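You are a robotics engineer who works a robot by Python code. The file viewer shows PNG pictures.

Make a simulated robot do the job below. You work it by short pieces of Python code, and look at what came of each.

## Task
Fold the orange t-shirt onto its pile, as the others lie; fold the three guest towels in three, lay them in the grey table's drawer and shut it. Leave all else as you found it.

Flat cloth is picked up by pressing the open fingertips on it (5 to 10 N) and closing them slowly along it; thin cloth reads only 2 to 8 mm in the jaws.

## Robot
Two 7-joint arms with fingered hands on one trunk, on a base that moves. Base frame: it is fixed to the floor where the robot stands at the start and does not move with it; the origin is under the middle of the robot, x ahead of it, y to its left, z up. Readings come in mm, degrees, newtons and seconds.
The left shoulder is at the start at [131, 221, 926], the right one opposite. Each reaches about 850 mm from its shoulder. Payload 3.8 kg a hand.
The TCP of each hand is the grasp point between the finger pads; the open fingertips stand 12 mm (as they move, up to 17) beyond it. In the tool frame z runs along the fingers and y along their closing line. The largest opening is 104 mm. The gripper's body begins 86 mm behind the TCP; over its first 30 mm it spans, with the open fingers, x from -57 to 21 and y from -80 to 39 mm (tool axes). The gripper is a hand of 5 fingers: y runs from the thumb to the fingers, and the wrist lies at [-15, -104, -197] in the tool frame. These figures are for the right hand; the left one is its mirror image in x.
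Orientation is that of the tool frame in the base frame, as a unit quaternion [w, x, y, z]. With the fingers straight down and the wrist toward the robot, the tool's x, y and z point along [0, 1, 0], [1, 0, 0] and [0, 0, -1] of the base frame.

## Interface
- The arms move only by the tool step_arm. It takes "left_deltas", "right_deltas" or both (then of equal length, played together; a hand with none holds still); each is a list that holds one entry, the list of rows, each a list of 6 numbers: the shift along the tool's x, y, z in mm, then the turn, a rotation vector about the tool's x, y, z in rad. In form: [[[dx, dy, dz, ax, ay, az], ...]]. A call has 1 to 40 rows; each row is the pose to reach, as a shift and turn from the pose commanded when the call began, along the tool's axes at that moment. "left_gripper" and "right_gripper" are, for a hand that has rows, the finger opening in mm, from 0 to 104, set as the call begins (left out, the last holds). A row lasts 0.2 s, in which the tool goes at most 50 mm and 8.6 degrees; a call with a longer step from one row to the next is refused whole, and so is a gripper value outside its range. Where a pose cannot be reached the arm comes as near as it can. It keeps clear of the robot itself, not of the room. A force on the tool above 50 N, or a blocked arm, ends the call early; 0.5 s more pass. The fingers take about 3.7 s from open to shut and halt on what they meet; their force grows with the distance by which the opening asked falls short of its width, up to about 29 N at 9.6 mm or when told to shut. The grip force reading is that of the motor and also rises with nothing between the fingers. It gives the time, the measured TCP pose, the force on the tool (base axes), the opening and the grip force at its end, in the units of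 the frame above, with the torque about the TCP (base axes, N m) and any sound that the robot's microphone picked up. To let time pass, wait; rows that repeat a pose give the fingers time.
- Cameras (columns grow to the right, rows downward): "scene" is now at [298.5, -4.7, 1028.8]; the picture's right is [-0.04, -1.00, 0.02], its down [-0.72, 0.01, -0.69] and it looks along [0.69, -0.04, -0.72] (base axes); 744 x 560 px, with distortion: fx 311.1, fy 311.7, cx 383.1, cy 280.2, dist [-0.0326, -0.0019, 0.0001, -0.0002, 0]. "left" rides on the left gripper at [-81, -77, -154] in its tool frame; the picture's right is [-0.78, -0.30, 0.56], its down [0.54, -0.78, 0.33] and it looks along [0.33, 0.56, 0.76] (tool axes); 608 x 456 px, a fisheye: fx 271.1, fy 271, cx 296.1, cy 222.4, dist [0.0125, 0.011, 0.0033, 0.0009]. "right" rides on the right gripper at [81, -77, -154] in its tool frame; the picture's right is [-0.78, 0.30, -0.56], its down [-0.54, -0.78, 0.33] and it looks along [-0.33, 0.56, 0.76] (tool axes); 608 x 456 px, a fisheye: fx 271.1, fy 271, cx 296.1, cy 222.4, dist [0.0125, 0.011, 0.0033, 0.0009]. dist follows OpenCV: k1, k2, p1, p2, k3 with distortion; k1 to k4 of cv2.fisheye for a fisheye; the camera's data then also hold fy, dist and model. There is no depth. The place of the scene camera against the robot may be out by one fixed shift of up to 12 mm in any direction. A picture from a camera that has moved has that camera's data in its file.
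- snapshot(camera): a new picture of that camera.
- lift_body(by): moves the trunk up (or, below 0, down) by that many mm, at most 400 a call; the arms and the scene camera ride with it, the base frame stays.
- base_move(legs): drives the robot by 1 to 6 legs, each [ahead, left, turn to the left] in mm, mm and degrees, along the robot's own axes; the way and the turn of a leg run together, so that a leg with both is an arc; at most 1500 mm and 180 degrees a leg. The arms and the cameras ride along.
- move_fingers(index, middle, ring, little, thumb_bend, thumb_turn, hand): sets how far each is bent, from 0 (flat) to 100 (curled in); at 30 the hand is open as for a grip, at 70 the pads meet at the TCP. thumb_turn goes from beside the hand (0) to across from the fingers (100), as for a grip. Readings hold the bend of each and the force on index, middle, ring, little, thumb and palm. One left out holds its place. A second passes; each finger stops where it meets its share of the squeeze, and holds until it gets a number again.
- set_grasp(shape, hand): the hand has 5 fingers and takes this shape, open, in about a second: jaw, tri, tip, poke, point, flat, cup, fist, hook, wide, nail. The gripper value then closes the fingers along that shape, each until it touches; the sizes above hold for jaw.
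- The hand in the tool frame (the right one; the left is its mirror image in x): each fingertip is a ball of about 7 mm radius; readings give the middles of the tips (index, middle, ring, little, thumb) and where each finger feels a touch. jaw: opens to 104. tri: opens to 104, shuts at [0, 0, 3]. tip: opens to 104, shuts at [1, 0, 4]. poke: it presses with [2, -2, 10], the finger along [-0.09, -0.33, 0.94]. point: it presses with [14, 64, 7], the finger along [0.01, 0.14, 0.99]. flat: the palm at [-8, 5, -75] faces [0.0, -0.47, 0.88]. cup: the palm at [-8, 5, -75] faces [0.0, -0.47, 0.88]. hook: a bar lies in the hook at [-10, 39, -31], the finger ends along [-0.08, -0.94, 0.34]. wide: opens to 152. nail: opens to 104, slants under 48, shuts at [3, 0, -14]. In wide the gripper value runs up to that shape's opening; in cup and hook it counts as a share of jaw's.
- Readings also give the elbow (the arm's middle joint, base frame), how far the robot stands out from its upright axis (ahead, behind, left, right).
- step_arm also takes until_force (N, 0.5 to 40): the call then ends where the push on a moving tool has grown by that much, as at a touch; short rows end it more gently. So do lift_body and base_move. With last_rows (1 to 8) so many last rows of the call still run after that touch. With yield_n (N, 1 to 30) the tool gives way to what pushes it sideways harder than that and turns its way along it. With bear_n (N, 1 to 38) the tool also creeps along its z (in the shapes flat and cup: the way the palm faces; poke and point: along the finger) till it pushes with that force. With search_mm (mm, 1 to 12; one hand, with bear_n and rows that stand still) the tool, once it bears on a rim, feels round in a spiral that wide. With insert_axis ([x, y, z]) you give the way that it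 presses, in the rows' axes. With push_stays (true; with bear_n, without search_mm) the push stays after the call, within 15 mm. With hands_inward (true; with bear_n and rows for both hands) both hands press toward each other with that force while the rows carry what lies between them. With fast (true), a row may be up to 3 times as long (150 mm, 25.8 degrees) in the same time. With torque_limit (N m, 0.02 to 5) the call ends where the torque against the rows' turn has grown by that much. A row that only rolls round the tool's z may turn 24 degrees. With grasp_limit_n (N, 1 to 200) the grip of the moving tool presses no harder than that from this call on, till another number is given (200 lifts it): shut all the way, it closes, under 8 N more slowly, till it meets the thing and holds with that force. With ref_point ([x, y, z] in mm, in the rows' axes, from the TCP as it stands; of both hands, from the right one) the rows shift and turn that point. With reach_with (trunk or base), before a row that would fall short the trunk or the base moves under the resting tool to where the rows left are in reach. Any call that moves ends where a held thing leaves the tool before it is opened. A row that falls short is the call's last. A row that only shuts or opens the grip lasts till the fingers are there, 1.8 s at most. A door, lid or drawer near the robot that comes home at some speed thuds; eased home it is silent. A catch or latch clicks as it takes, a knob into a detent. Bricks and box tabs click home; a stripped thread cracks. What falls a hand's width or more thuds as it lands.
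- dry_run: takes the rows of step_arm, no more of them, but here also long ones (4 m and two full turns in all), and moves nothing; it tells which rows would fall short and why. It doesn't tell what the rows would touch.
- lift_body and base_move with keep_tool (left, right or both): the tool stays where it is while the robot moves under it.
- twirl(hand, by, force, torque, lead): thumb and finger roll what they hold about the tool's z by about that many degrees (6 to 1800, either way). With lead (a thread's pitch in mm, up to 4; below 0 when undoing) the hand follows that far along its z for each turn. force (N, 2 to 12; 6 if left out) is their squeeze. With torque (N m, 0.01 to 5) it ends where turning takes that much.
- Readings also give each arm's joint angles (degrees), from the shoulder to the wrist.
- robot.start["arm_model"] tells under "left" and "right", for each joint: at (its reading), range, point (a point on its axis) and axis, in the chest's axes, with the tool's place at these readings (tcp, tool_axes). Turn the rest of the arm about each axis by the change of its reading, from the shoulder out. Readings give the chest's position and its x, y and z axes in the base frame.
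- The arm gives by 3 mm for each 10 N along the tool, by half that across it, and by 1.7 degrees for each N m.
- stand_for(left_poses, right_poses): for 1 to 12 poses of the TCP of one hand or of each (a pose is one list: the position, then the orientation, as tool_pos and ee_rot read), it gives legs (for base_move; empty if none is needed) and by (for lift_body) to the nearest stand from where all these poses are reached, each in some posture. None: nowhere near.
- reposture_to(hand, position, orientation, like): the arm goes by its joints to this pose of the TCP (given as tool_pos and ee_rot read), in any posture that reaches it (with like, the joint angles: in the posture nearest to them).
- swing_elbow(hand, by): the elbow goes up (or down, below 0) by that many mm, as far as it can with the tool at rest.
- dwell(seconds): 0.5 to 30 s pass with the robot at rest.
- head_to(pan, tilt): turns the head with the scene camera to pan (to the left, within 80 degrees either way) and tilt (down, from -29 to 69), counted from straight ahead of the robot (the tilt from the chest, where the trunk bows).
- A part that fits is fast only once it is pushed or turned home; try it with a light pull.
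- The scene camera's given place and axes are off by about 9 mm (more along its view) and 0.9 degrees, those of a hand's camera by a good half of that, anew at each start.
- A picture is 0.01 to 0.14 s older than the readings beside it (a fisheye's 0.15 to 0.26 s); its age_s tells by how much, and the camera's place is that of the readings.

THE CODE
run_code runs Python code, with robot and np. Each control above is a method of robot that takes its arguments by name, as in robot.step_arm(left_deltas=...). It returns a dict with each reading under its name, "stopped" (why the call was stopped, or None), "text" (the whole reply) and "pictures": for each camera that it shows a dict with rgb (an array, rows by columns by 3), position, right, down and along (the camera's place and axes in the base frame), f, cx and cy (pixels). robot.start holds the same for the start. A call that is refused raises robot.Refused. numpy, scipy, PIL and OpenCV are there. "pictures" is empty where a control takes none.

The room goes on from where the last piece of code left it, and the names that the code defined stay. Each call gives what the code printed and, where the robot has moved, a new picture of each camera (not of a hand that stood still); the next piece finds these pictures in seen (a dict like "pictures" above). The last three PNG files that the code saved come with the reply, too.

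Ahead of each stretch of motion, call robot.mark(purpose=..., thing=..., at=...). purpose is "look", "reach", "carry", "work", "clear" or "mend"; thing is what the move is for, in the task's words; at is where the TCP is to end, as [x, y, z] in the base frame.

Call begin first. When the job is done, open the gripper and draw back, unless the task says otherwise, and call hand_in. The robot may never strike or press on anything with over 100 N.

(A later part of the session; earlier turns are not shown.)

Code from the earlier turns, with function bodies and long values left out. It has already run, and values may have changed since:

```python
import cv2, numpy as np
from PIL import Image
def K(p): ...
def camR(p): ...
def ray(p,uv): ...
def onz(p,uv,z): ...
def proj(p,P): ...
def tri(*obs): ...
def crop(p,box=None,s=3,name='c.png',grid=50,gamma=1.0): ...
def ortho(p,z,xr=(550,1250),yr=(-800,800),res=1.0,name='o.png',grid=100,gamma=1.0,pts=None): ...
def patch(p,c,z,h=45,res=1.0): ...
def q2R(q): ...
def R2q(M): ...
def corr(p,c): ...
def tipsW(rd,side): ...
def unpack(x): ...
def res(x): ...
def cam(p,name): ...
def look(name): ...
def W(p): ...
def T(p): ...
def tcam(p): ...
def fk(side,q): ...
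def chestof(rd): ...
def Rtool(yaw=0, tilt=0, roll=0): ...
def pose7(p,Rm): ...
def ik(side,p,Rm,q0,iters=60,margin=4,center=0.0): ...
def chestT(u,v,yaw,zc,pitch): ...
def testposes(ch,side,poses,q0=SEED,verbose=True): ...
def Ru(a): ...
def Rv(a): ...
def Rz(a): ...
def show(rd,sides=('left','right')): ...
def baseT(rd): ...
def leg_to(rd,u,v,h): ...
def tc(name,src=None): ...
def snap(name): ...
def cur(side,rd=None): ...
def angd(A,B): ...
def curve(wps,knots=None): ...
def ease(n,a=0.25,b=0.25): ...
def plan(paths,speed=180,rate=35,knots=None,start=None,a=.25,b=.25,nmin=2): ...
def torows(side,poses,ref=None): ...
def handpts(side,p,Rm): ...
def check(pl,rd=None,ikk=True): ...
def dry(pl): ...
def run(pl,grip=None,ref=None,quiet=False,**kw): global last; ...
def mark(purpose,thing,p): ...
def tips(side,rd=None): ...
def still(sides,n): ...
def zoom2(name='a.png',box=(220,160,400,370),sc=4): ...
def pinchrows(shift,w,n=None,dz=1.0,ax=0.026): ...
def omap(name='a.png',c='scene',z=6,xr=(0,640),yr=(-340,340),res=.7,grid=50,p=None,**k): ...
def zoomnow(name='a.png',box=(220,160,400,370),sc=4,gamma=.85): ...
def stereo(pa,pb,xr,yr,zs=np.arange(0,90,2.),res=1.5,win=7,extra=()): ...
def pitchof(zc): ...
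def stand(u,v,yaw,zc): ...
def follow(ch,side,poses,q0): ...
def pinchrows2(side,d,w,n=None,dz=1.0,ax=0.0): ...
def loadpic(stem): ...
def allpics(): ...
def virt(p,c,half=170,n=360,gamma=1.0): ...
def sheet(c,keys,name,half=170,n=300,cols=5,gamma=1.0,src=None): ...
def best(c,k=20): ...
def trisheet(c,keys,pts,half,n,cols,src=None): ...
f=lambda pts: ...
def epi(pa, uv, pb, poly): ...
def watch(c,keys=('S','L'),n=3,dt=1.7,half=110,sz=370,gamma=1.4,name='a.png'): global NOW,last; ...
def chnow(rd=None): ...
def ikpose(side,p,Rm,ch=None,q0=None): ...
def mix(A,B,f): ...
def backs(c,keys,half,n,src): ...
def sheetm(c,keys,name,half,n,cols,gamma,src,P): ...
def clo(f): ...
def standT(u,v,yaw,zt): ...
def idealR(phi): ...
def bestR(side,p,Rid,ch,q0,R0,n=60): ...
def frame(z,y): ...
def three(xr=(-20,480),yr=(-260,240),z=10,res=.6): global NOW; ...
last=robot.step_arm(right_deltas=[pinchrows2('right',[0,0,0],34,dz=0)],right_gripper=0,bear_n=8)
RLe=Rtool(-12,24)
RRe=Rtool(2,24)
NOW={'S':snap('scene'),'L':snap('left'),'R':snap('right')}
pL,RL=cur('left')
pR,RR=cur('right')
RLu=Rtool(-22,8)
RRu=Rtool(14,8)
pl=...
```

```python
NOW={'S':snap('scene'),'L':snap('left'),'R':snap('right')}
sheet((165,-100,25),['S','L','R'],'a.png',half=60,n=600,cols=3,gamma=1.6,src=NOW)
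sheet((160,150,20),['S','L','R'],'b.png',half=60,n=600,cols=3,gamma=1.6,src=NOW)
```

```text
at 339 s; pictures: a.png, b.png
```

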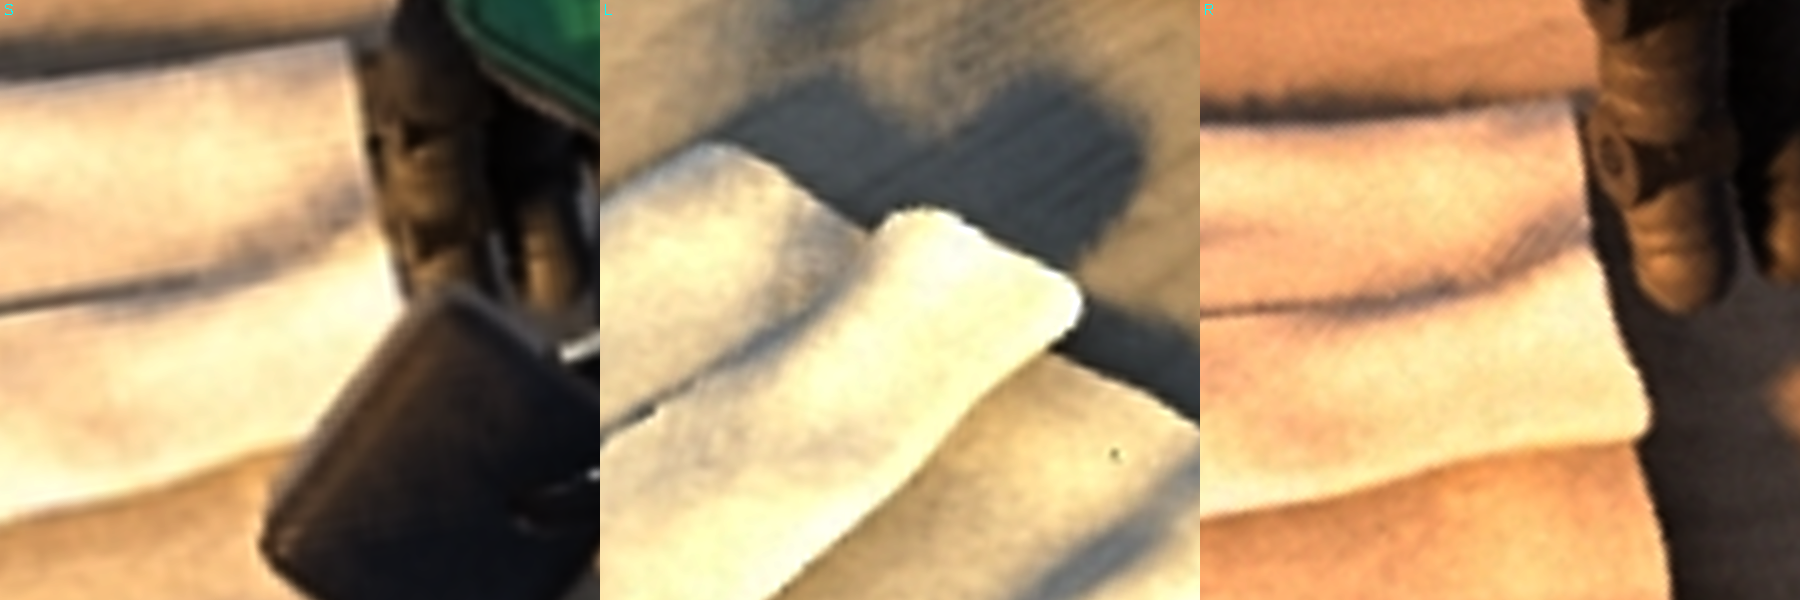

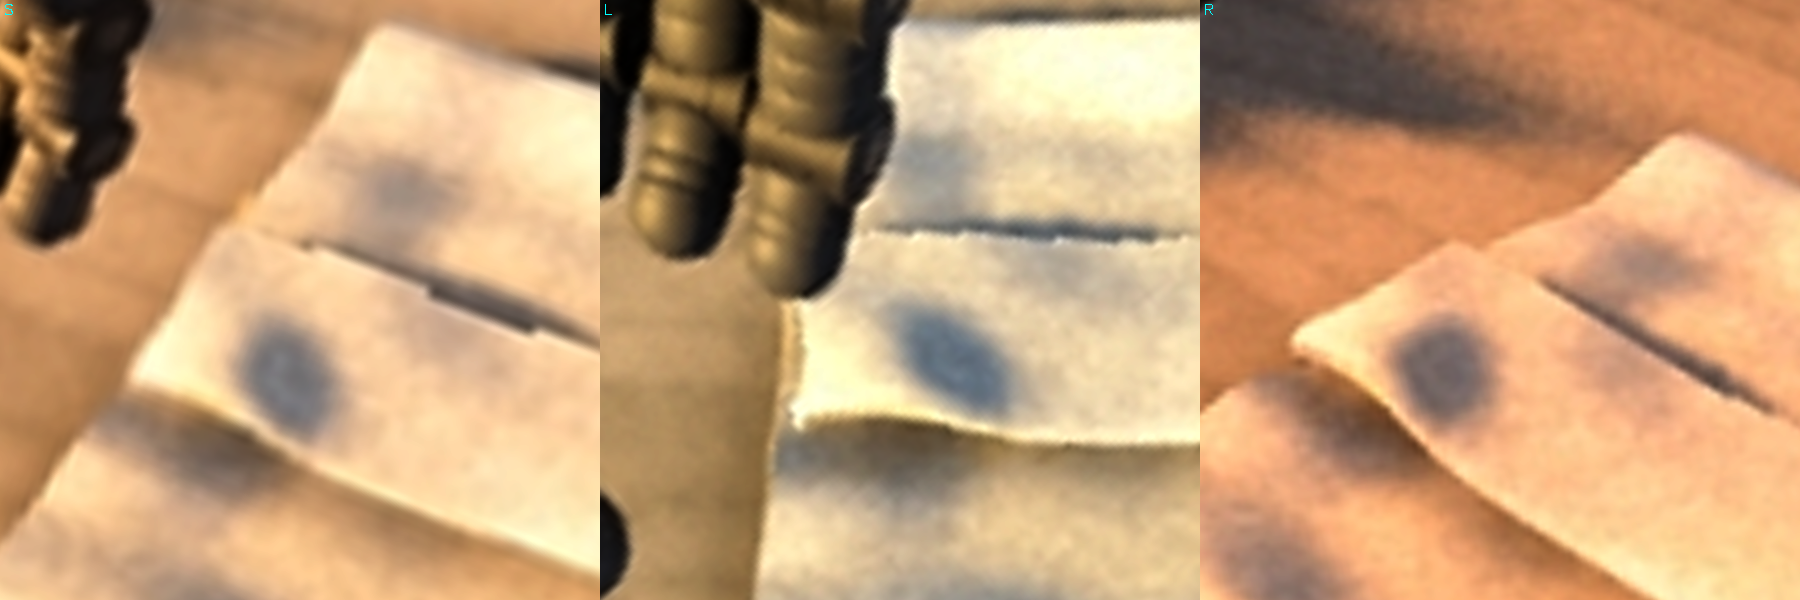

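```python
c=(165,-100,25)
print('hinge top',trisheet(c,['S','L','R'],[(1078,295),(1648,405)],60,600,3,src=NOW))
print('crest',trisheet(c,['S','L','R'],[(372,235),(935,212),(1592,250)],60,600,3,src=NOW))
print('fold2',trisheet(c,['S','L','R'],[(345,42),(720,147),(1570,103)],60,600,3,src=NOW))
print('left hem corner',trisheet((160,150,20),['S','L','R'],[(228,225),(1450,243)],60,600,3,src=NOW))
print('left hinge',trisheet((160,150,20),['S','L','R'],[(132,380),(797,422),(1295,345)],60,600,3,src=NOW))
Rs_=Rtool(74,36);wv=76
th=np.array([0,-(wv/2+7.5),2.5])
def tcp_for(tip,Rm,off=th): return np.array(tip,float)-Rm@off
pL,RL=cur('left');pR,RR=cur('right')
P=tcp_for((150,-152,34),Rs_);print(P)
pl=plan({'right':[((110,-130,100),mix(RR,Rs_,.65)),(P,Rs_)],'left':[((95,260,135),mix(RL,Rtool(-45,10),.6)),((110,320,160),Rtool(-45,10))]},speed=150,rate=40,knots=[0,1.3,2])
check(pl);dry(pl)
print(np.round(handpts('right',P,Rs_)))
```

```text
hinge top (array([ 137.1, -124.4,   23.8]), [2.2, 2.2])
crest (array([ 170.2, -117.7,   33.9]), [1.9, 1.1, 2.4])
fold2 (array([ 243.8, -127.3,   15.6]), [1.5, 1.6, 2.8])
left hem corner (array([169.3, 172.4,  20.1]), [1.9, 1.9])
left hinge (array([124.4, 168.1,  21.1]), [0.7, 2.7, 3.2])
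[ 159.7 -118.    62.8]
right rows 11 body zmin 63 ikerr 4 elbow zmin 249 qend [ 66  60 -78  98 152 -35 -90]
left rows 11 body zmin 146 ikerr 1 elbow zmin 338 qend [ 62 101 -57 114 125 -45 -44]
right hand would fall short: row 2 (row 2: joint 4 at its end (1 is at the shoulder); short by 2.0 mm and 3.0 degrees; another posture of the arm reaches the last pose; with reach_with the robot looks for a place from which the rows are in reach)
left fingertips at the last pose, as now bent (base frame): [[803.0, 356.0, 960.0], [816.0, 367.0, 961.0], [828.0, 377.0, 964.0], [839.0, 389.0, 976.0], [776.0, 396.0, 952.0]]
right fingertips at the last pose, as now bent (base frame): [[812.0, -40.0, 875.0], [828.0, -46.0, 873.0], [842.0, -53.0, 877.0], [855.0, -63.0, 888.0], [803.0, -80.0, 845.0]]
[[ 162.  -87.   72.]
 [ 179.  -91.   71.]
 [ 155. -136.   37.]
 [ 206. -112.   88.]
 [ 108. -223.   85.]
 [ 183. -245.   85.]
 [ 134. -131.  155.]
 [ 209. -152.  155.]
 [ 102. -244.  107.]
 [ 177. -265.  107.]
 [ 136. -199.   63.]
 [ 214. -110.  141.]
 [ 147.  -90.  141.]
 [  12. -252.  125.]
 [  22. -217.  152.]
 [  44. -226.  119.]
 [ 108. -354.  131.]
 [ 167. -328.  161.]
 [  71. -301.  161.]
 [ 117. -321.  110.]]
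at 339 s; pictures: scene
```

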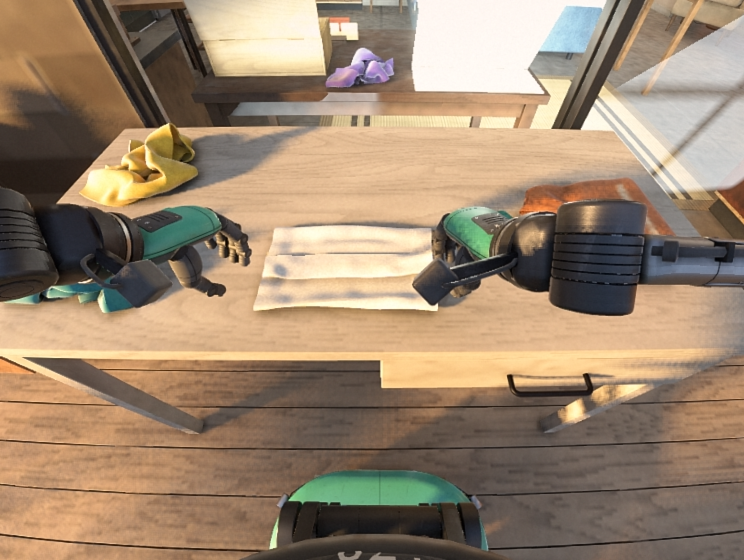

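```python
P=tcp_for((157,-150,29),Rs_)
pl=plan({'right':[((128,-128,100),mix(RR,Rs_,.58)),(P,Rs_)],'left':[((100,260,135),mix(RL,Rtool(-45,10),.6)),((115,320,160),Rtool(-45,10))]},speed=150,rate=40,knots=[0,1.3,2])
check(pl)
mark('mend','white guest towel (turn its hem over)',P)
run(pl,grip={'right':wv})
print(tips('right'))
NOW={'S':snap('scene'),'L':snap('left'),'R':snap('right')}
sheetm((162,-118,22),['S','L','R'],'a.png',55,600,3,1.0,NOW,[tips('right')[4],(170,-118,34),(137,-124,24),(165,-120,22)])
```

```text
right rows 13 body zmin 58 ikerr 2 elbow zmin 238 qend [ 63  58 -74  96 148 -36 -88]
left rows 13 body zmin 146 ikerr 1 elbow zmin 337 qend [ 62 100 -57 113 125 -46 -44]
t 341.9 stopped None base [316.6, 60.1, -4.7] trunk [-215.0, 241.0] chest [-328.9  -28.2  342.9] pitch 8.8 out [550.0, 360.0, 580.0, 560.0]
  right [ 133.  -128.3   96.9] F [-0.5 -0.1 -0.1] w 73.2 g 0.1 ff [0.0, 0.1, 0.1, 0.1, 0.0, 0.1] q [ 109   68 -122  122   97   -6  -12] elb [-165 -514  346]
  left [104.8 274.8 141.7] F [-0.2  0.2 -0.5] w 35.1 g 0.0 ff [0.0, 0.0, 0.0, 0.0, 0.0, 0.1] q [ 59 101 -57 124 109 -36 -22] elb [-296  484  370]
   right off [-33.8 -12.3  39.1] ang 22.8
   left off [-10.2 -45.2 -18.3] ang 6.5
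["right hand out of reach, approached as far as the arm can: row 9 (row 9: the arm can't take that pose from this posture; short by 4.0 mm and 3.0 degrees)"]
[[ 154.5  -91.7  113.9]
 [ 167.1 -102.   112.4]
 [ 180.2 -112.4  115.7]
 [ 189.2 -127.   127.6]
 [ 108.  -159.2   73.9]]
at 342 s; pictures: scene, right, left, a.png
```

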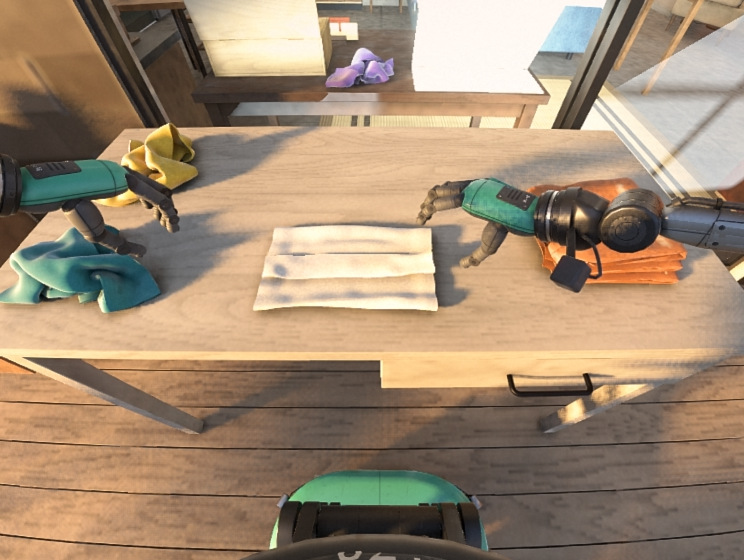

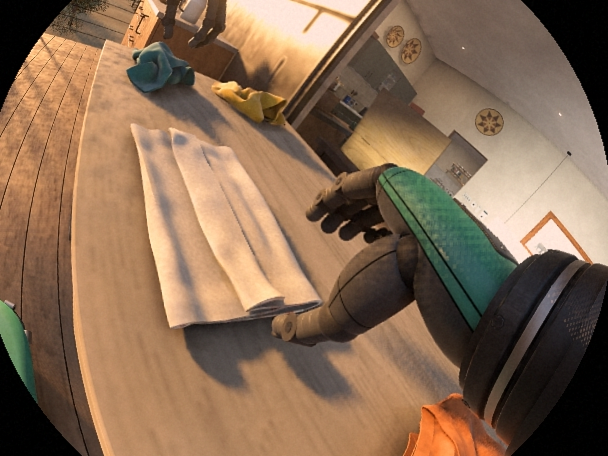

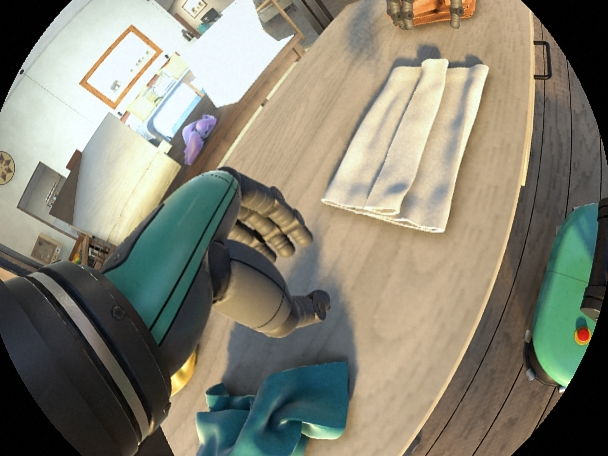

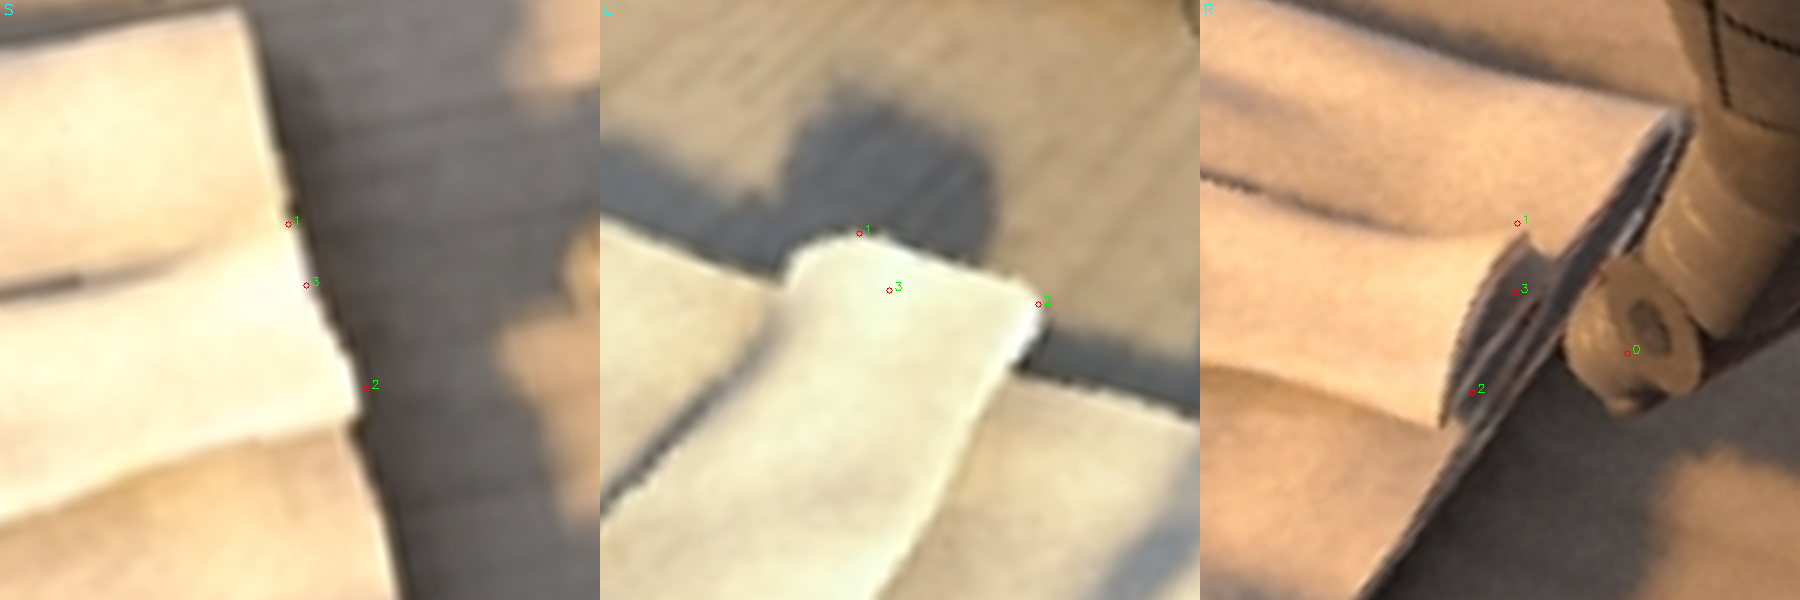

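```python
crop(NOW['R'],(220,270,330,340),10,'a.png',grid=10,gamma=.8)
crop(NOW['L'],(315,170,455,245),8,'b.png',grid=10,gamma=1.3)
show(last,['left','right'])
```

```text
t 341.9 stopped None base [316.6, 60.1, -4.7] trunk [-215.0, 241.0] chest [-328.9  -28.2  342.9] pitch 8.8 out [550.0, 360.0, 580.0, 560.0]
  left [104.8 274.8 141.7] F [-0.2  0.2 -0.5] w 35.1 g 0.0 ff [0.0, 0.0, 0.0, 0.0, 0.0, 0.1] q [ 59 101 -57 124 109 -36 -22] elb [-296  484  370]
  right [ 133.  -128.3   96.9] F [-0.5 -0.1 -0.1] w 73.2 g 0.1 ff [0.0, 0.1, 0.1, 0.1, 0.0, 0.1] q [ 109   68 -122  122   97   -6  -12] elb [-165 -514  346]
at 342 s; pictures: a.png, b.png
```

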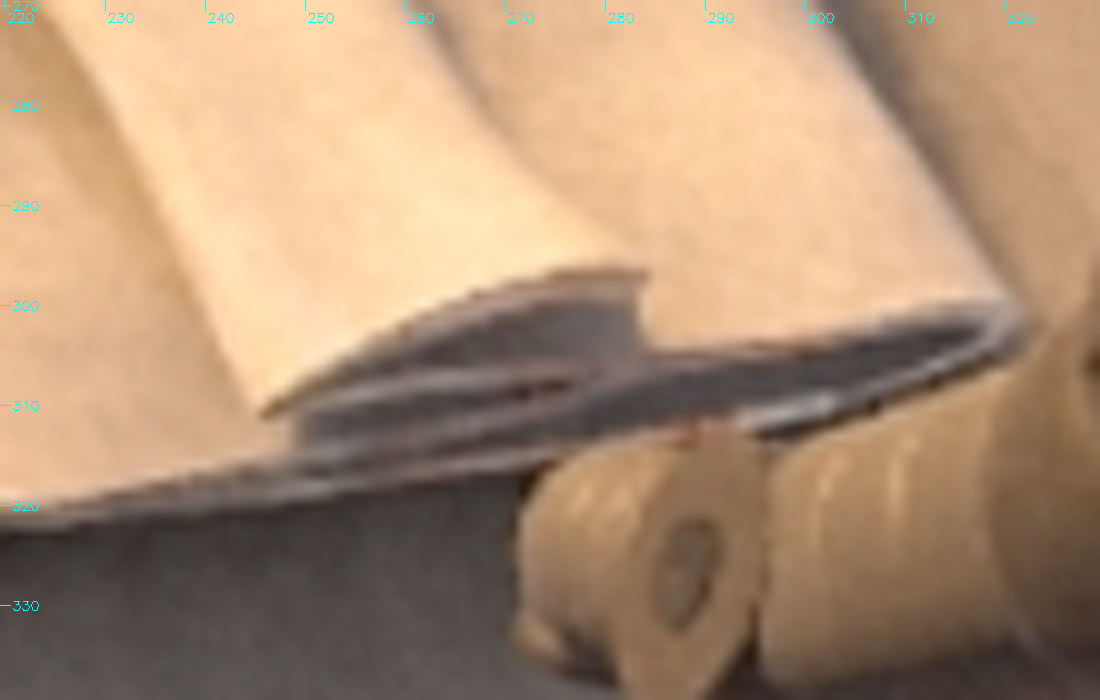

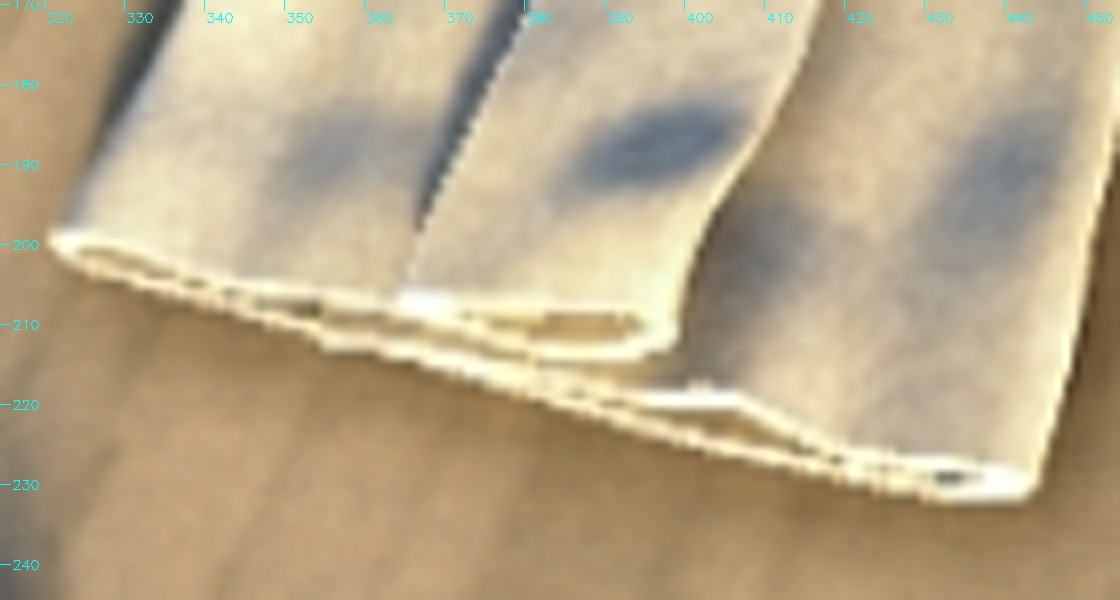

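```python
r=ray(NOW['R'],(283.5,297))[0];o=NOW['R']['position']
for v in (-118,-122,-126): print(o+r*(v-o[1])/r[1])
r=ray(NOW['R'],(284,305.5))[0];print('top layer',o+r*(-124-o[1])/r[1])
r=ray(NOW['R'],(246,310.5))[0];print('hinge',o+r*(-122-o[1])/r[1])
Rh=Rtool(14,-12)
ftR=np.array(last['right_fingertips']);print(ftR,(Rh@ftR.T).T)
idx=ftR[0]
pR,RR=cur('right')
P0=tcp_for((208,-122,26),Rh,idx)
pl=plan({'right':[(P0+[0,0,45],mix(RR,Rh,.8)),(P0,Rh)]},speed=140,rate=35)
check(pl);dry(pl)
```

```text
[ 173.  -118.    28.9]
[ 163.3 -122.    37.8]
[ 153.7 -126.    46.6]
top layer [ 175.1 -124.    22.1]
hinge [ 128.3 -122.    24.1]
[[  5.7  45.2   4. ]
 [-10.6  44.4   4.2]
 [-27.1  45.9   0.1]
 [-42.3  46.  -14.2]
 [  0.1 -45.8   2.8]] [[ 40.7  16.  -13.3]
 [ 43.9   0.  -13.3]
 [ 50.1 -15.4  -9.6]
 [ 56.8 -29.4   4.3]
 [-44.1 -10.9   6.8]]
right rows 10 body zmin 75 ikerr 0 elbow zmin 350 qend [ 108   42 -115  106   69  -55   58]
every row is in reach
right fingertips at the last pose, as now bent (base frame): [[859.0, -69.0, 825.0], [862.0, -85.0, 825.0], [866.0, -101.0, 829.0], [872.0, -116.0, 843.0], [772.0, -90.0, 845.0]]
at 342 s; pictures: scene
```

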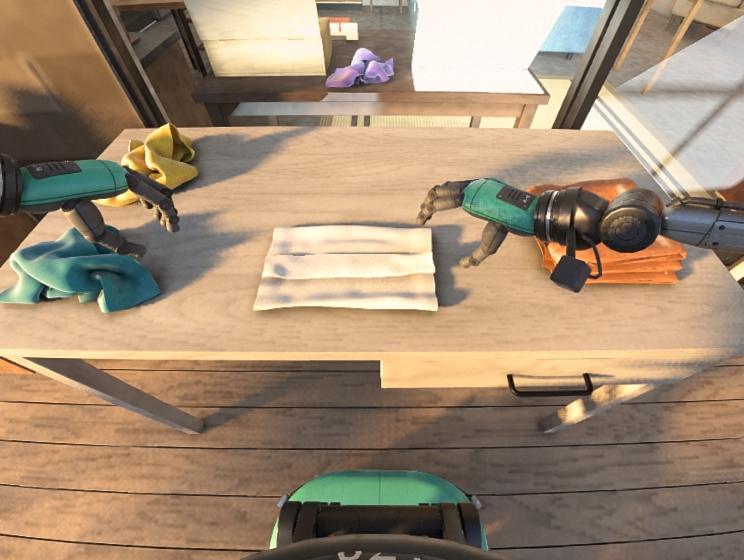

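```python
P0=tcp_for((205,-119,27),Rh,idx)
pl=plan({'right':[(P0+[0,0,42],mix(RR,Rh,.8)),(P0,Rh)]},speed=140,rate=35)
mark('mend','white guest towel (turn its hem over)',P0)
run(pl);print(tips('right'))
NOW={'S':snap('scene'),'L':snap('left'),'R':snap('right')}
sheetm((180,-115,25),['S','L','R'],'a.png',50,600,3,1.2,NOW,[tips('right')[0],(176,-120,30)])
```

```text
t 344.4 stopped None base [316.7, 60.1, -4.7] trunk [-215.0, 241.0] chest [-328.9  -27.9  342.7] pitch 8.8 out [590.0, 360.0, 580.0, 470.0]
  right [ 164.4 -134.8   40.9] F [-0.2 -0.  -0.1] w 73.2 g 0.1 ff [0.0, 0.0, 0.0, 0.0, 0.0, 0.0] q [ 107   42 -113  107   68  -57   59] elb [ -60 -428  359]
   right off [0.1 0.2 0.6] ang 0.0
[[ 205.1 -118.8   27.6]
 [ 208.3 -134.8   27.6]
 [ 214.5 -150.3   31.3]
 [ 221.1 -164.3   45.2]
 [ 120.3 -145.6   47.7]]
at 344 s; pictures: scene, right, a.png
```

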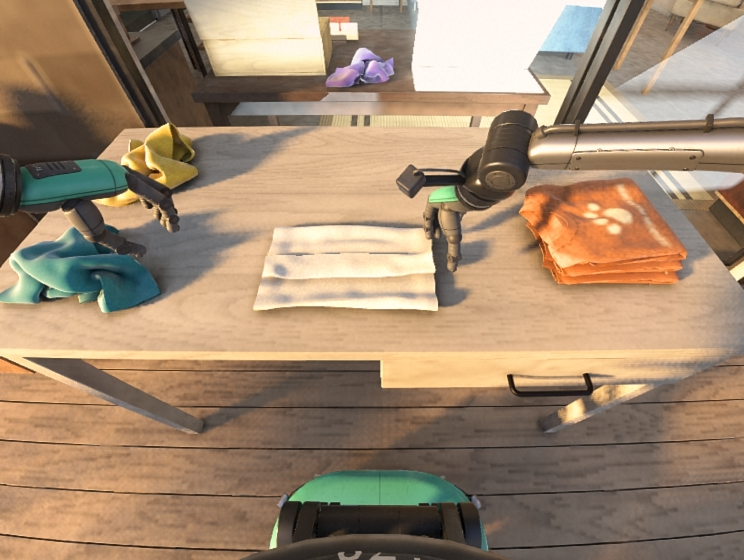

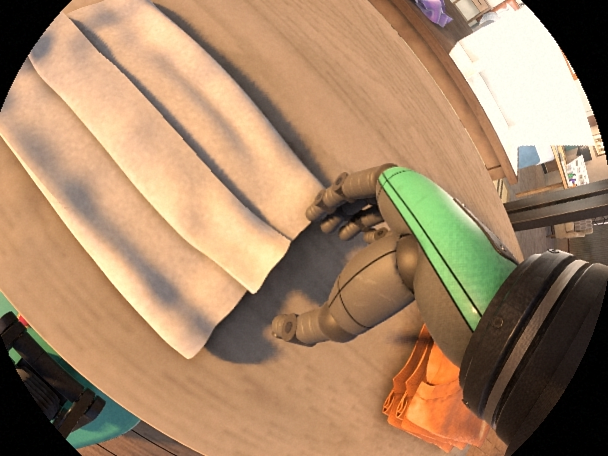

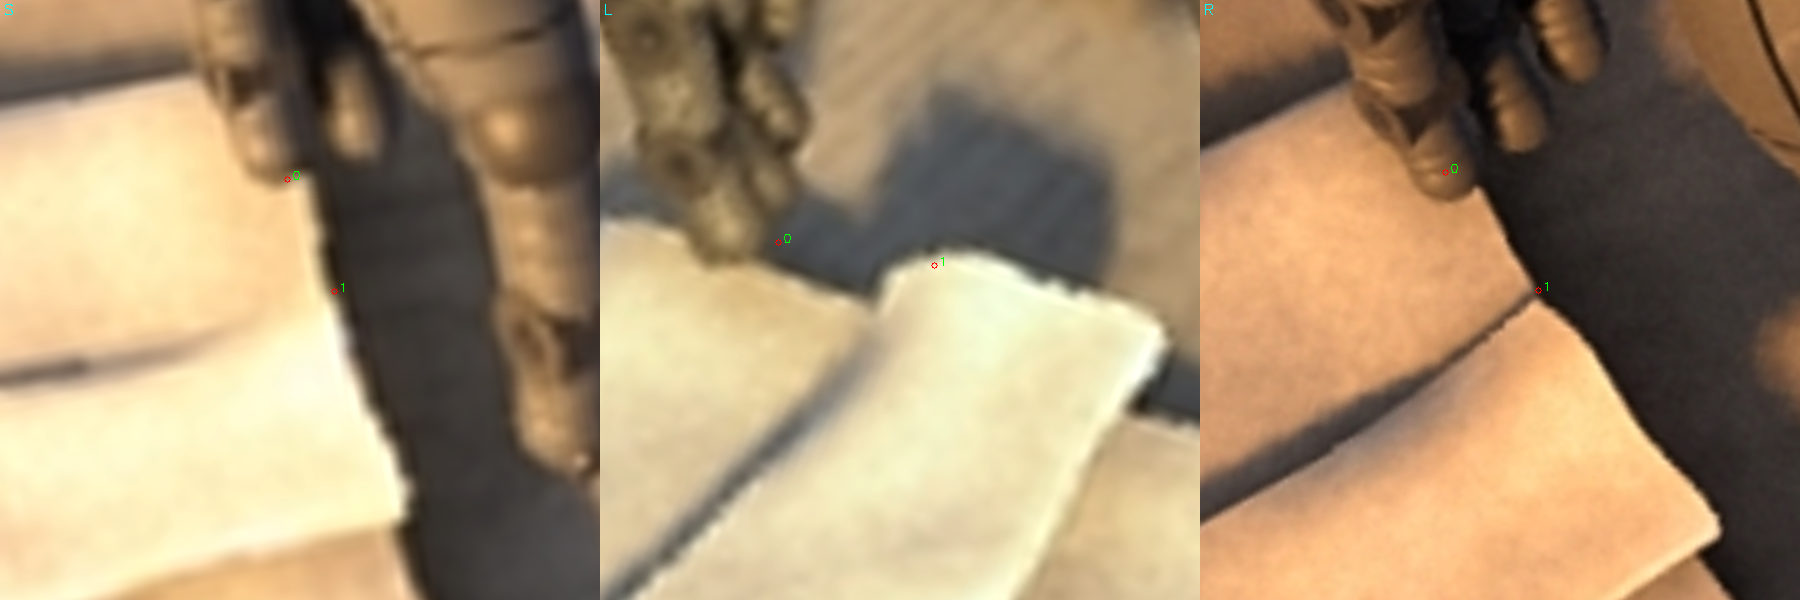

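```python
Rh2=Rtool(14,-22)
way=[((196,-118,22),mix(Rh,Rh2,.8)),((172,-116,22),Rh2),((148,-110,27),Rh2),((120,-101,32),Rh2),((97,-88,35),Rh2)]
pl=plan({'right':[(tcp_for(p,Rm,idx),Rm) for p,Rm in way]},speed=60,rate=25)
check(pl)
run(pl);print(tips('right'))
NOW={'S':snap('scene'),'L':snap('left'),'R':snap('right')}
sheetm((130,-60,25),['S','L','R'],'a.png',110,600,3,1.2,NOW,[tips('right')[0]])
```

```text
right rows 18 body zmin 65 ikerr 0 elbow zmin 359 qend [ 110   41 -112  120   76  -67   68]
t 348.3 stopped None base [316.7, 60.1, -4.7] trunk [-215.0, 241.0] chest [-328.9  -27.9  342.8] pitch 8.8 out [510.0, 360.0, 580.0, 460.0]
  right [  58.9 -102.9   55.3] F [ 0.   0.  -0.3] w 73.2 g 0.1 ff [0.1, 0.0, 0.0, 0.1, 0.1, 0.0] q [ 110   41 -112  120   76  -67   68] elb [ -57 -422  374]
   right off [-0.3  0.4 -0.3] ang 0.3
[[  96.5  -87.2   34.9]
 [  99.9 -103.7   34.8]
 [ 106.7 -119.    38.1]
 [ 115.6 -132.4   51.4]
 [  16.6 -113.3   69.9]]
at 348 s; pictures: scene, right, a.png
```

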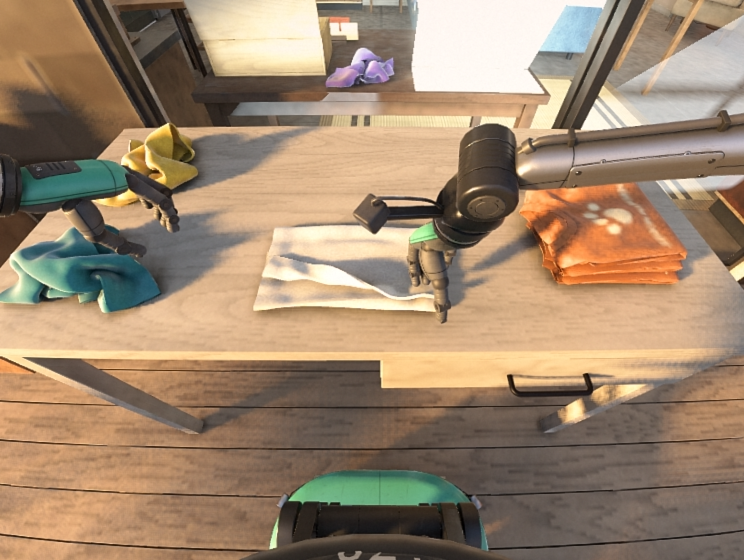

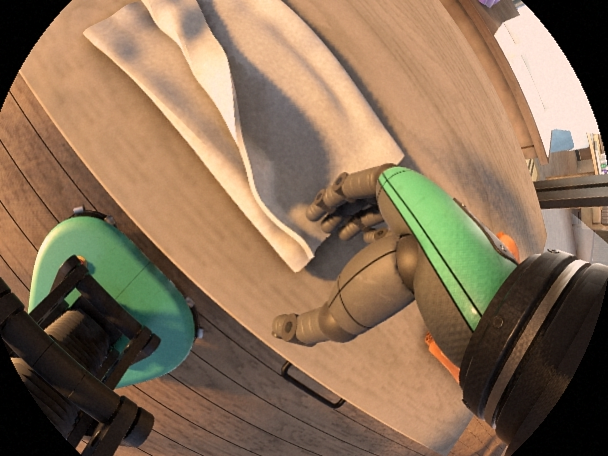

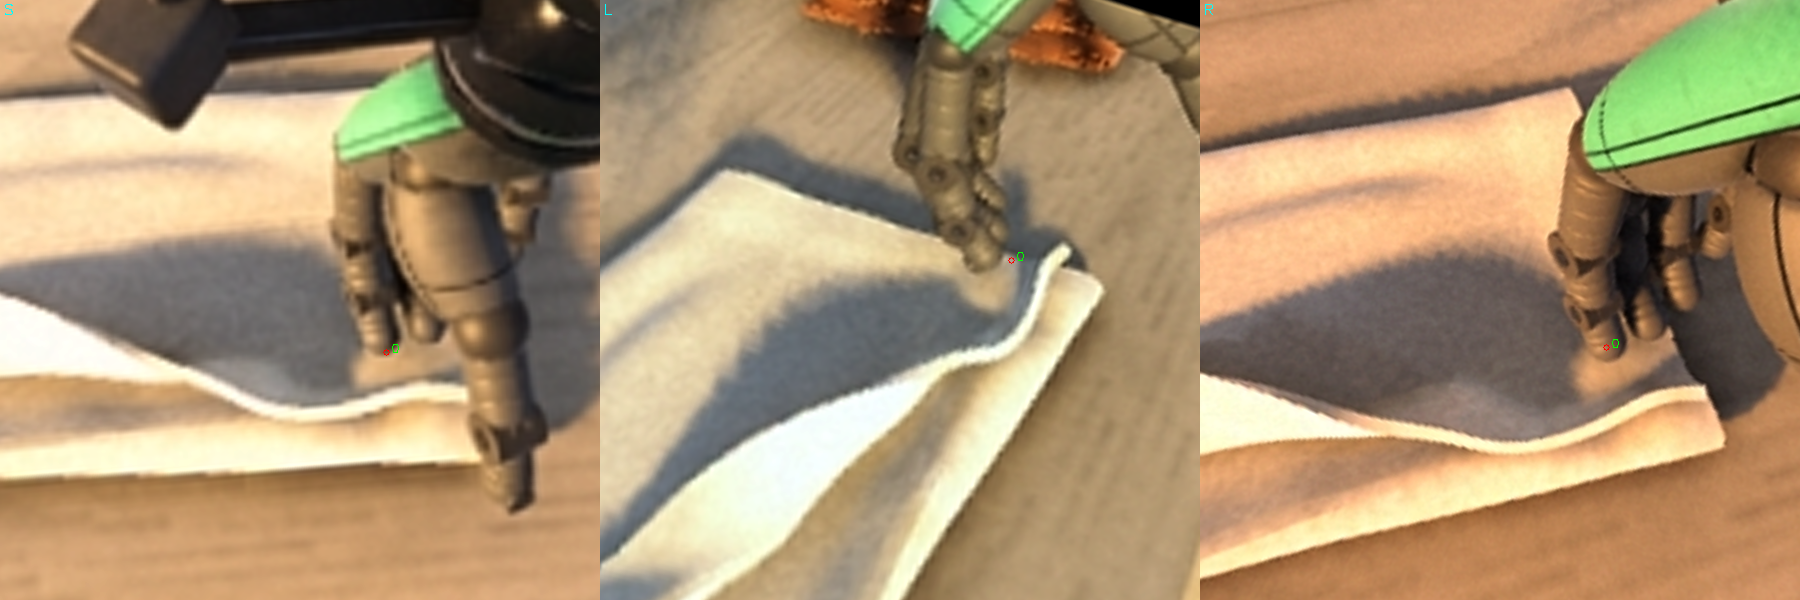

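```python
pL,RL=cur('left')
Rh3=Rtool(30,-18)
way=[((100,-30,35),Rh2),((101,70,35),mix(Rh2,Rh3,.5)),((97,150,36),Rh3),((80,168,38),Rh3)]
pl=plan({'right':[(tcp_for(p,Rm,idx),Rm) for p,Rm in way],'left':[(pL+np.array([10,85,15])*f,RL) for f in (.25,.65,.95,1)]},speed=90,rate=25,knots=[0,60,160,240,265])
check(pl);dry(pl)
run(pl);print(tips('right'))
three(xr=(20,340),yr=(-200,240),z=15,res=.5)
```

```text
right rows 19 body zmin 77 ikerr 0 elbow zmin 355 qend [ 104   -3 -104   90   77  -67   67]
left rows 19 body zmin 180 ikerr 0 elbow zmin 369 qend [ 63 103 -60 110 125 -44 -43]
every row is in reach
left fingertips at the last pose, as now bent (base frame): [[812.0, 397.0, 955.0], [823.0, 410.0, 956.0], [835.0, 421.0, 959.0], [845.0, 434.0, 971.0], [780.0, 434.0, 948.0]]
right fingertips at the last pose, as now bent (base frame): [[752.0, 229.0, 839.0], [759.0, 214.0, 838.0], [768.0, 200.0, 841.0], [779.0, 188.0, 855.0], [677.0, 186.0, 867.0]]
t 352.4 stopped None base [316.7, 60.1, -4.7] trunk [-215.0, 241.0] chest [-329.2  -27.7  343.9] pitch 8.7 out [520.0, 360.0, 570.0, 360.0]
  right [ 47.  141.8  56.3] F [ 0.1 -0.2 -0.3] w 73.2 g 0.2 ff [0.1, 0.0, 0.0, 0.1, 0.0, 0.1] q [ 101   -2 -102   90   75  -70   67] elb [  -1 -213  344]
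  left [114.7 359.7 156.8] F [-0.3  0.2 -0.6] w 35.1 g 0.1 ff [0.0, 0.1, 0.1, 0.1, 0.0, 0.0] q [ 63 103 -60 110 125 -44 -43] elb [-308  483  374]
   right off [ 0.3 -0.3  0.5] ang 0.5
   left off [-0.2 -0.2  0.1] ang 0.0
[[ 80.1 167.9  38.8]
 [ 87.8 152.8  38.6]
 [ 98.3 139.8  42. ]
 [109.7 128.8  55.5]
 [  8.3 120.   67.8]]
at 352 s; pictures: scene, right, left, a.png, b.png, c.png
```

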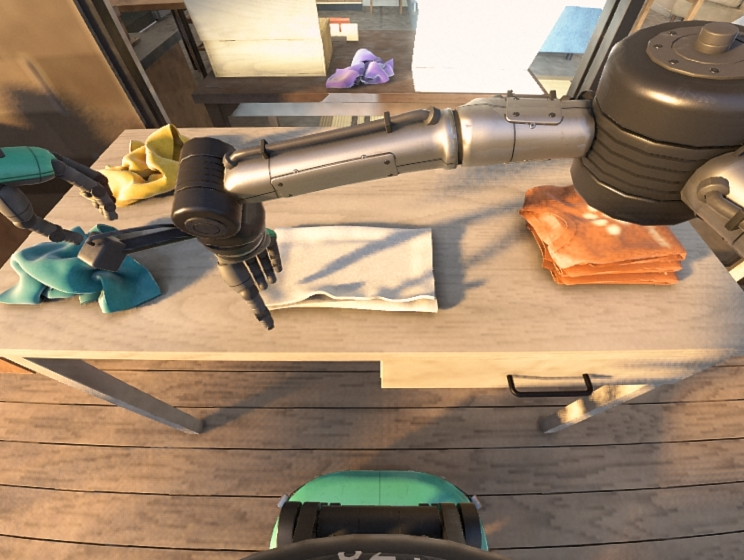

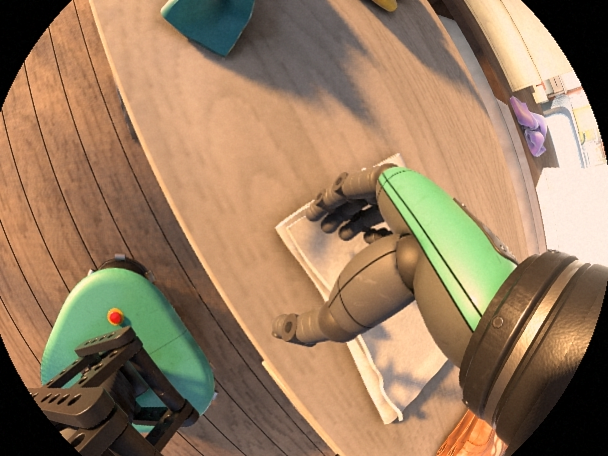

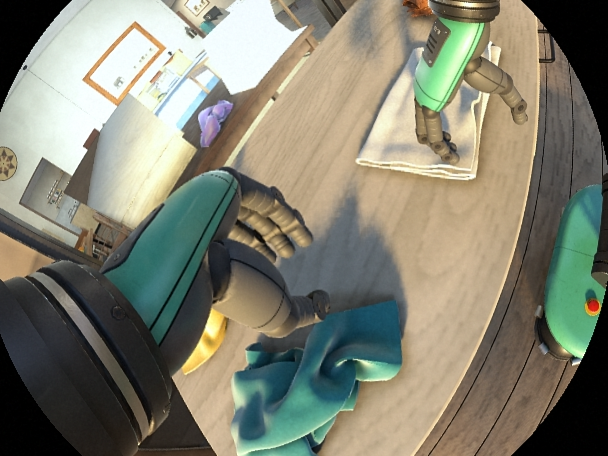

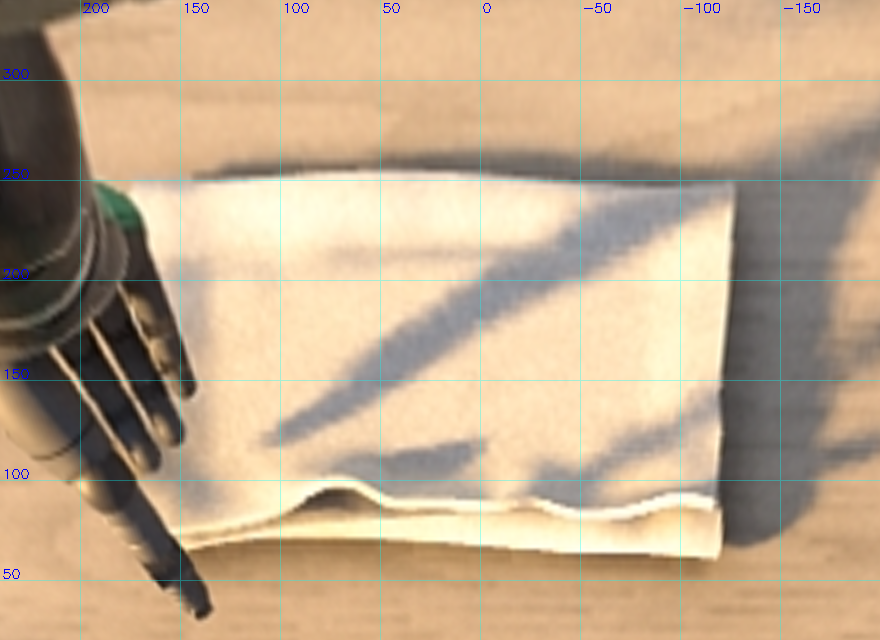

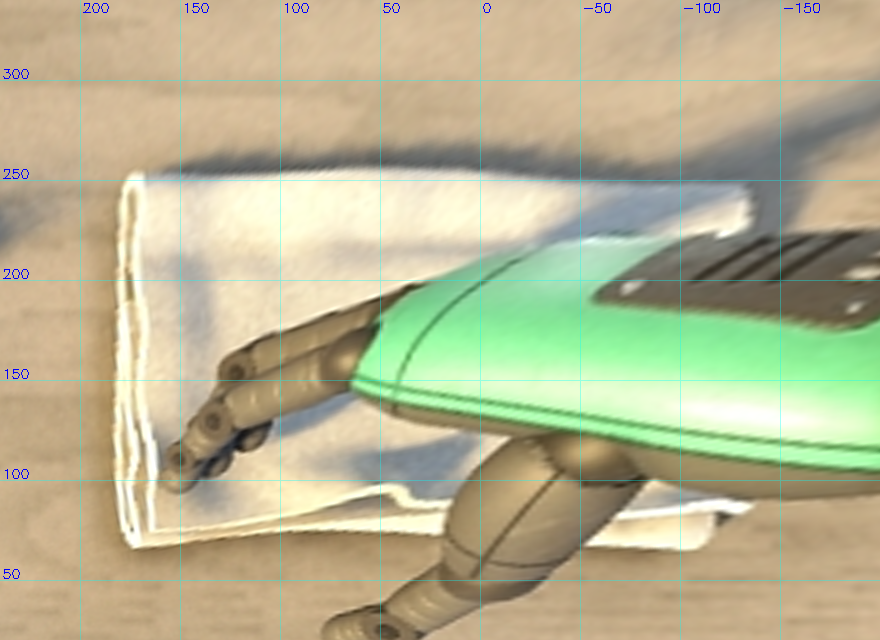

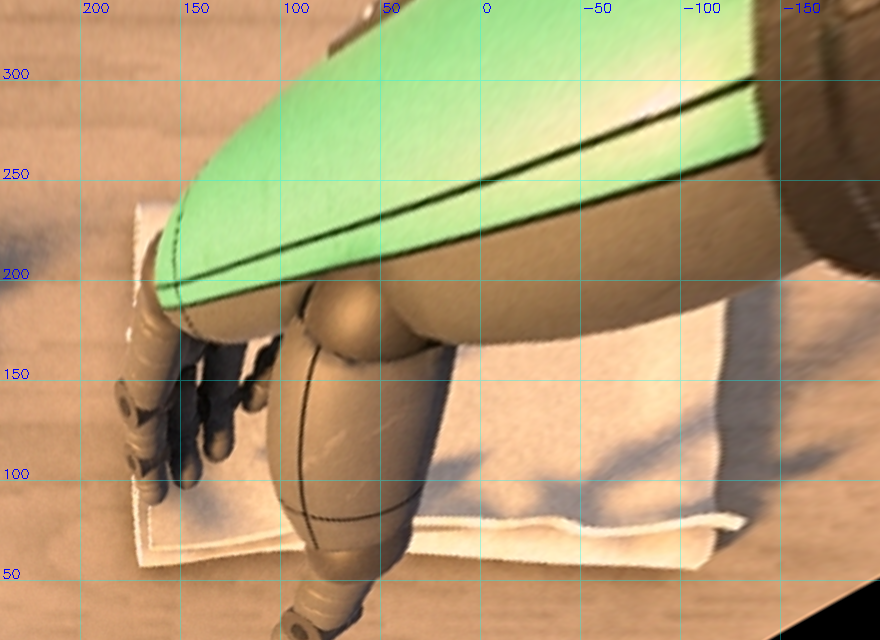

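```python
BAR=np.array([-34,-320,-103.])
hk=np.array([-10,39,-31.])
q0s=[last['right_joint angles'],[20,40,-60,90,90,-40,60],[0,30,-30,80,60,-60,0],[30,30,-90,80,30,-60,90]]
def pullcheck(ub,vb,hd,zc,Rm,off,d=300):
    ch=standT(ub,vb,hd,zc);best=None
    poses=[(BAR-Rm@off+[-x,0,0],Rm) for x in np.linspace(0,d,7)]
    for q0 in q0s:
        e,q,_=ikpose('right',*poses[0],ch,q0)
        we,mg,Q,E=follow(ch,'right',poses,q)
        r=(round(max(we,e)),-round(mg.min()),np.round(Q[0]).astype(int).tolist(),np.round(Q[-1]).astype(int).tolist(),np.round(E[-1]).tolist())
        if best is None or r[:2]<best[:2]: best=r
    return best
for st in [(-340,160,0,343),(-340,180,-20,343),(-420,160,0,343),(-420,160,-20,343),(-540,-100,0,343)]:
    for tl in (45,60):
        print(st,tl,pullcheck(*st,Rtool(0,tl),hk))
```

```text
(-340, 160, 0, 343) 45 (0, -22, [-24, 4, 42, 84, -51, 50, 62], [-43, 1, 57, 61, -38, 89, 48], [-506.0, -92.0, 141.0])
(-340, 160, 0, 343) 60 (0, -9, [-16, 6, 42, 67, -36, 66, 46], [-33, 11, 53, 36, -28, 106, 40], [-463.0, -139.0, 113.0])
(-340, 180, -20, 343) 45 (0, -29, [1, 59, -41, 77, 46, 42, 8], [-37, 70, -42, 70, 54, 84, 5], [-525.0, -272.0, 237.0])
(-340, 180, -20, 343) 60 (0, -25, [-3, 26, 2, 59, -14, 57, 36], [-32, 31, 15, 51, -6, 90, 34], [-552.0, -143.0, 130.0])
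(-420, 160, 0, 343) 45 (0, -22, [-16, 9, 37, 80, -54, 43, 65], [-40, -1, 54, 74, -40, 76, 53], [-578.0, -79.0, 131.0])
(-420, 160, 0, 343) 60 (0, -23, [-6, 9, 39, 62, -39, 60, 46], [-32, 5, 52, 55, -30, 92, 44], [-542.0, -110.0, 105.0])
(-420, 160, -20, 343) 45 (0, -40, [17, 53, -53, 73, 51, 35, 4], [-22, 74, -54, 82, 61, 75, -2], [-577.0, -311.0, 241.0])
(-420, 160, -20, 343) 60 (0, -34, [9, 21, -2, 52, -17, 52, 35], [-32, 27, 14, 64, -8, 77, 34], [-630.0, -148.0, 122.0])
(-540, -100, 0, 343) 45 (0, -36, [5, 37, -44, 88, -86, -41, 125], [-30, 50, -53, 104, -106, -74, 135], [-602.0, -531.0, 166.0])
(-540, -100, 0, 343) 60 (0, -26, [13, 32, -53, 71, -105, -57, 146], [-20, 44, -61, 89, -115, -87, 142], [-585.0, -505.0, 130.0])
at 352 s; pictures: none, as the robot has not moved
```

```python
pR,RR=cur('right')
Rk=Rtool(0,50)
pre=BAR-Rk@hk+[-45,0,50]
print(pre)
preA=pre+[0,-190,0]
pl=plan({'right':[((45,110,120),RR),((-10,-230,125),mix(RR,Rk,.4)),((-75,-440,40),mix(RR,Rk,.8)),(preA,Rk)]},speed=230,rate=40,knots=[0,.6,2.2,3.3,4])
check(pl);dry(pl)
```

```text
[ -80.3 -310.  -102.8]
right rows 30 body zmin -123 ikerr 64 elbow zmin 197 qend [ 130  146 -146   94  163  -42 -123]
right hand would fall short: row 13, 14, 15, 16, 17, 18, 19, 20, 21, 22, 23, 24, 25, 26, 27, 28, 29, 30 (row 13: joint 4 at its end (1 is at the shoulder); short by 13.0 mm and 1.0 degrees; another posture of the arm reaches the last pose; with reach_with the robot looks for a place from which the rows are in reach)
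right fingertips at the last pose, as now bent (base frame): [[582.0, -423.0, 729.0], [581.0, -440.0, 728.0], [578.0, -456.0, 731.0], [566.0, -471.0, 740.0], [523.0, -426.0, 659.0]]
at 352 s; pictures: scene
```

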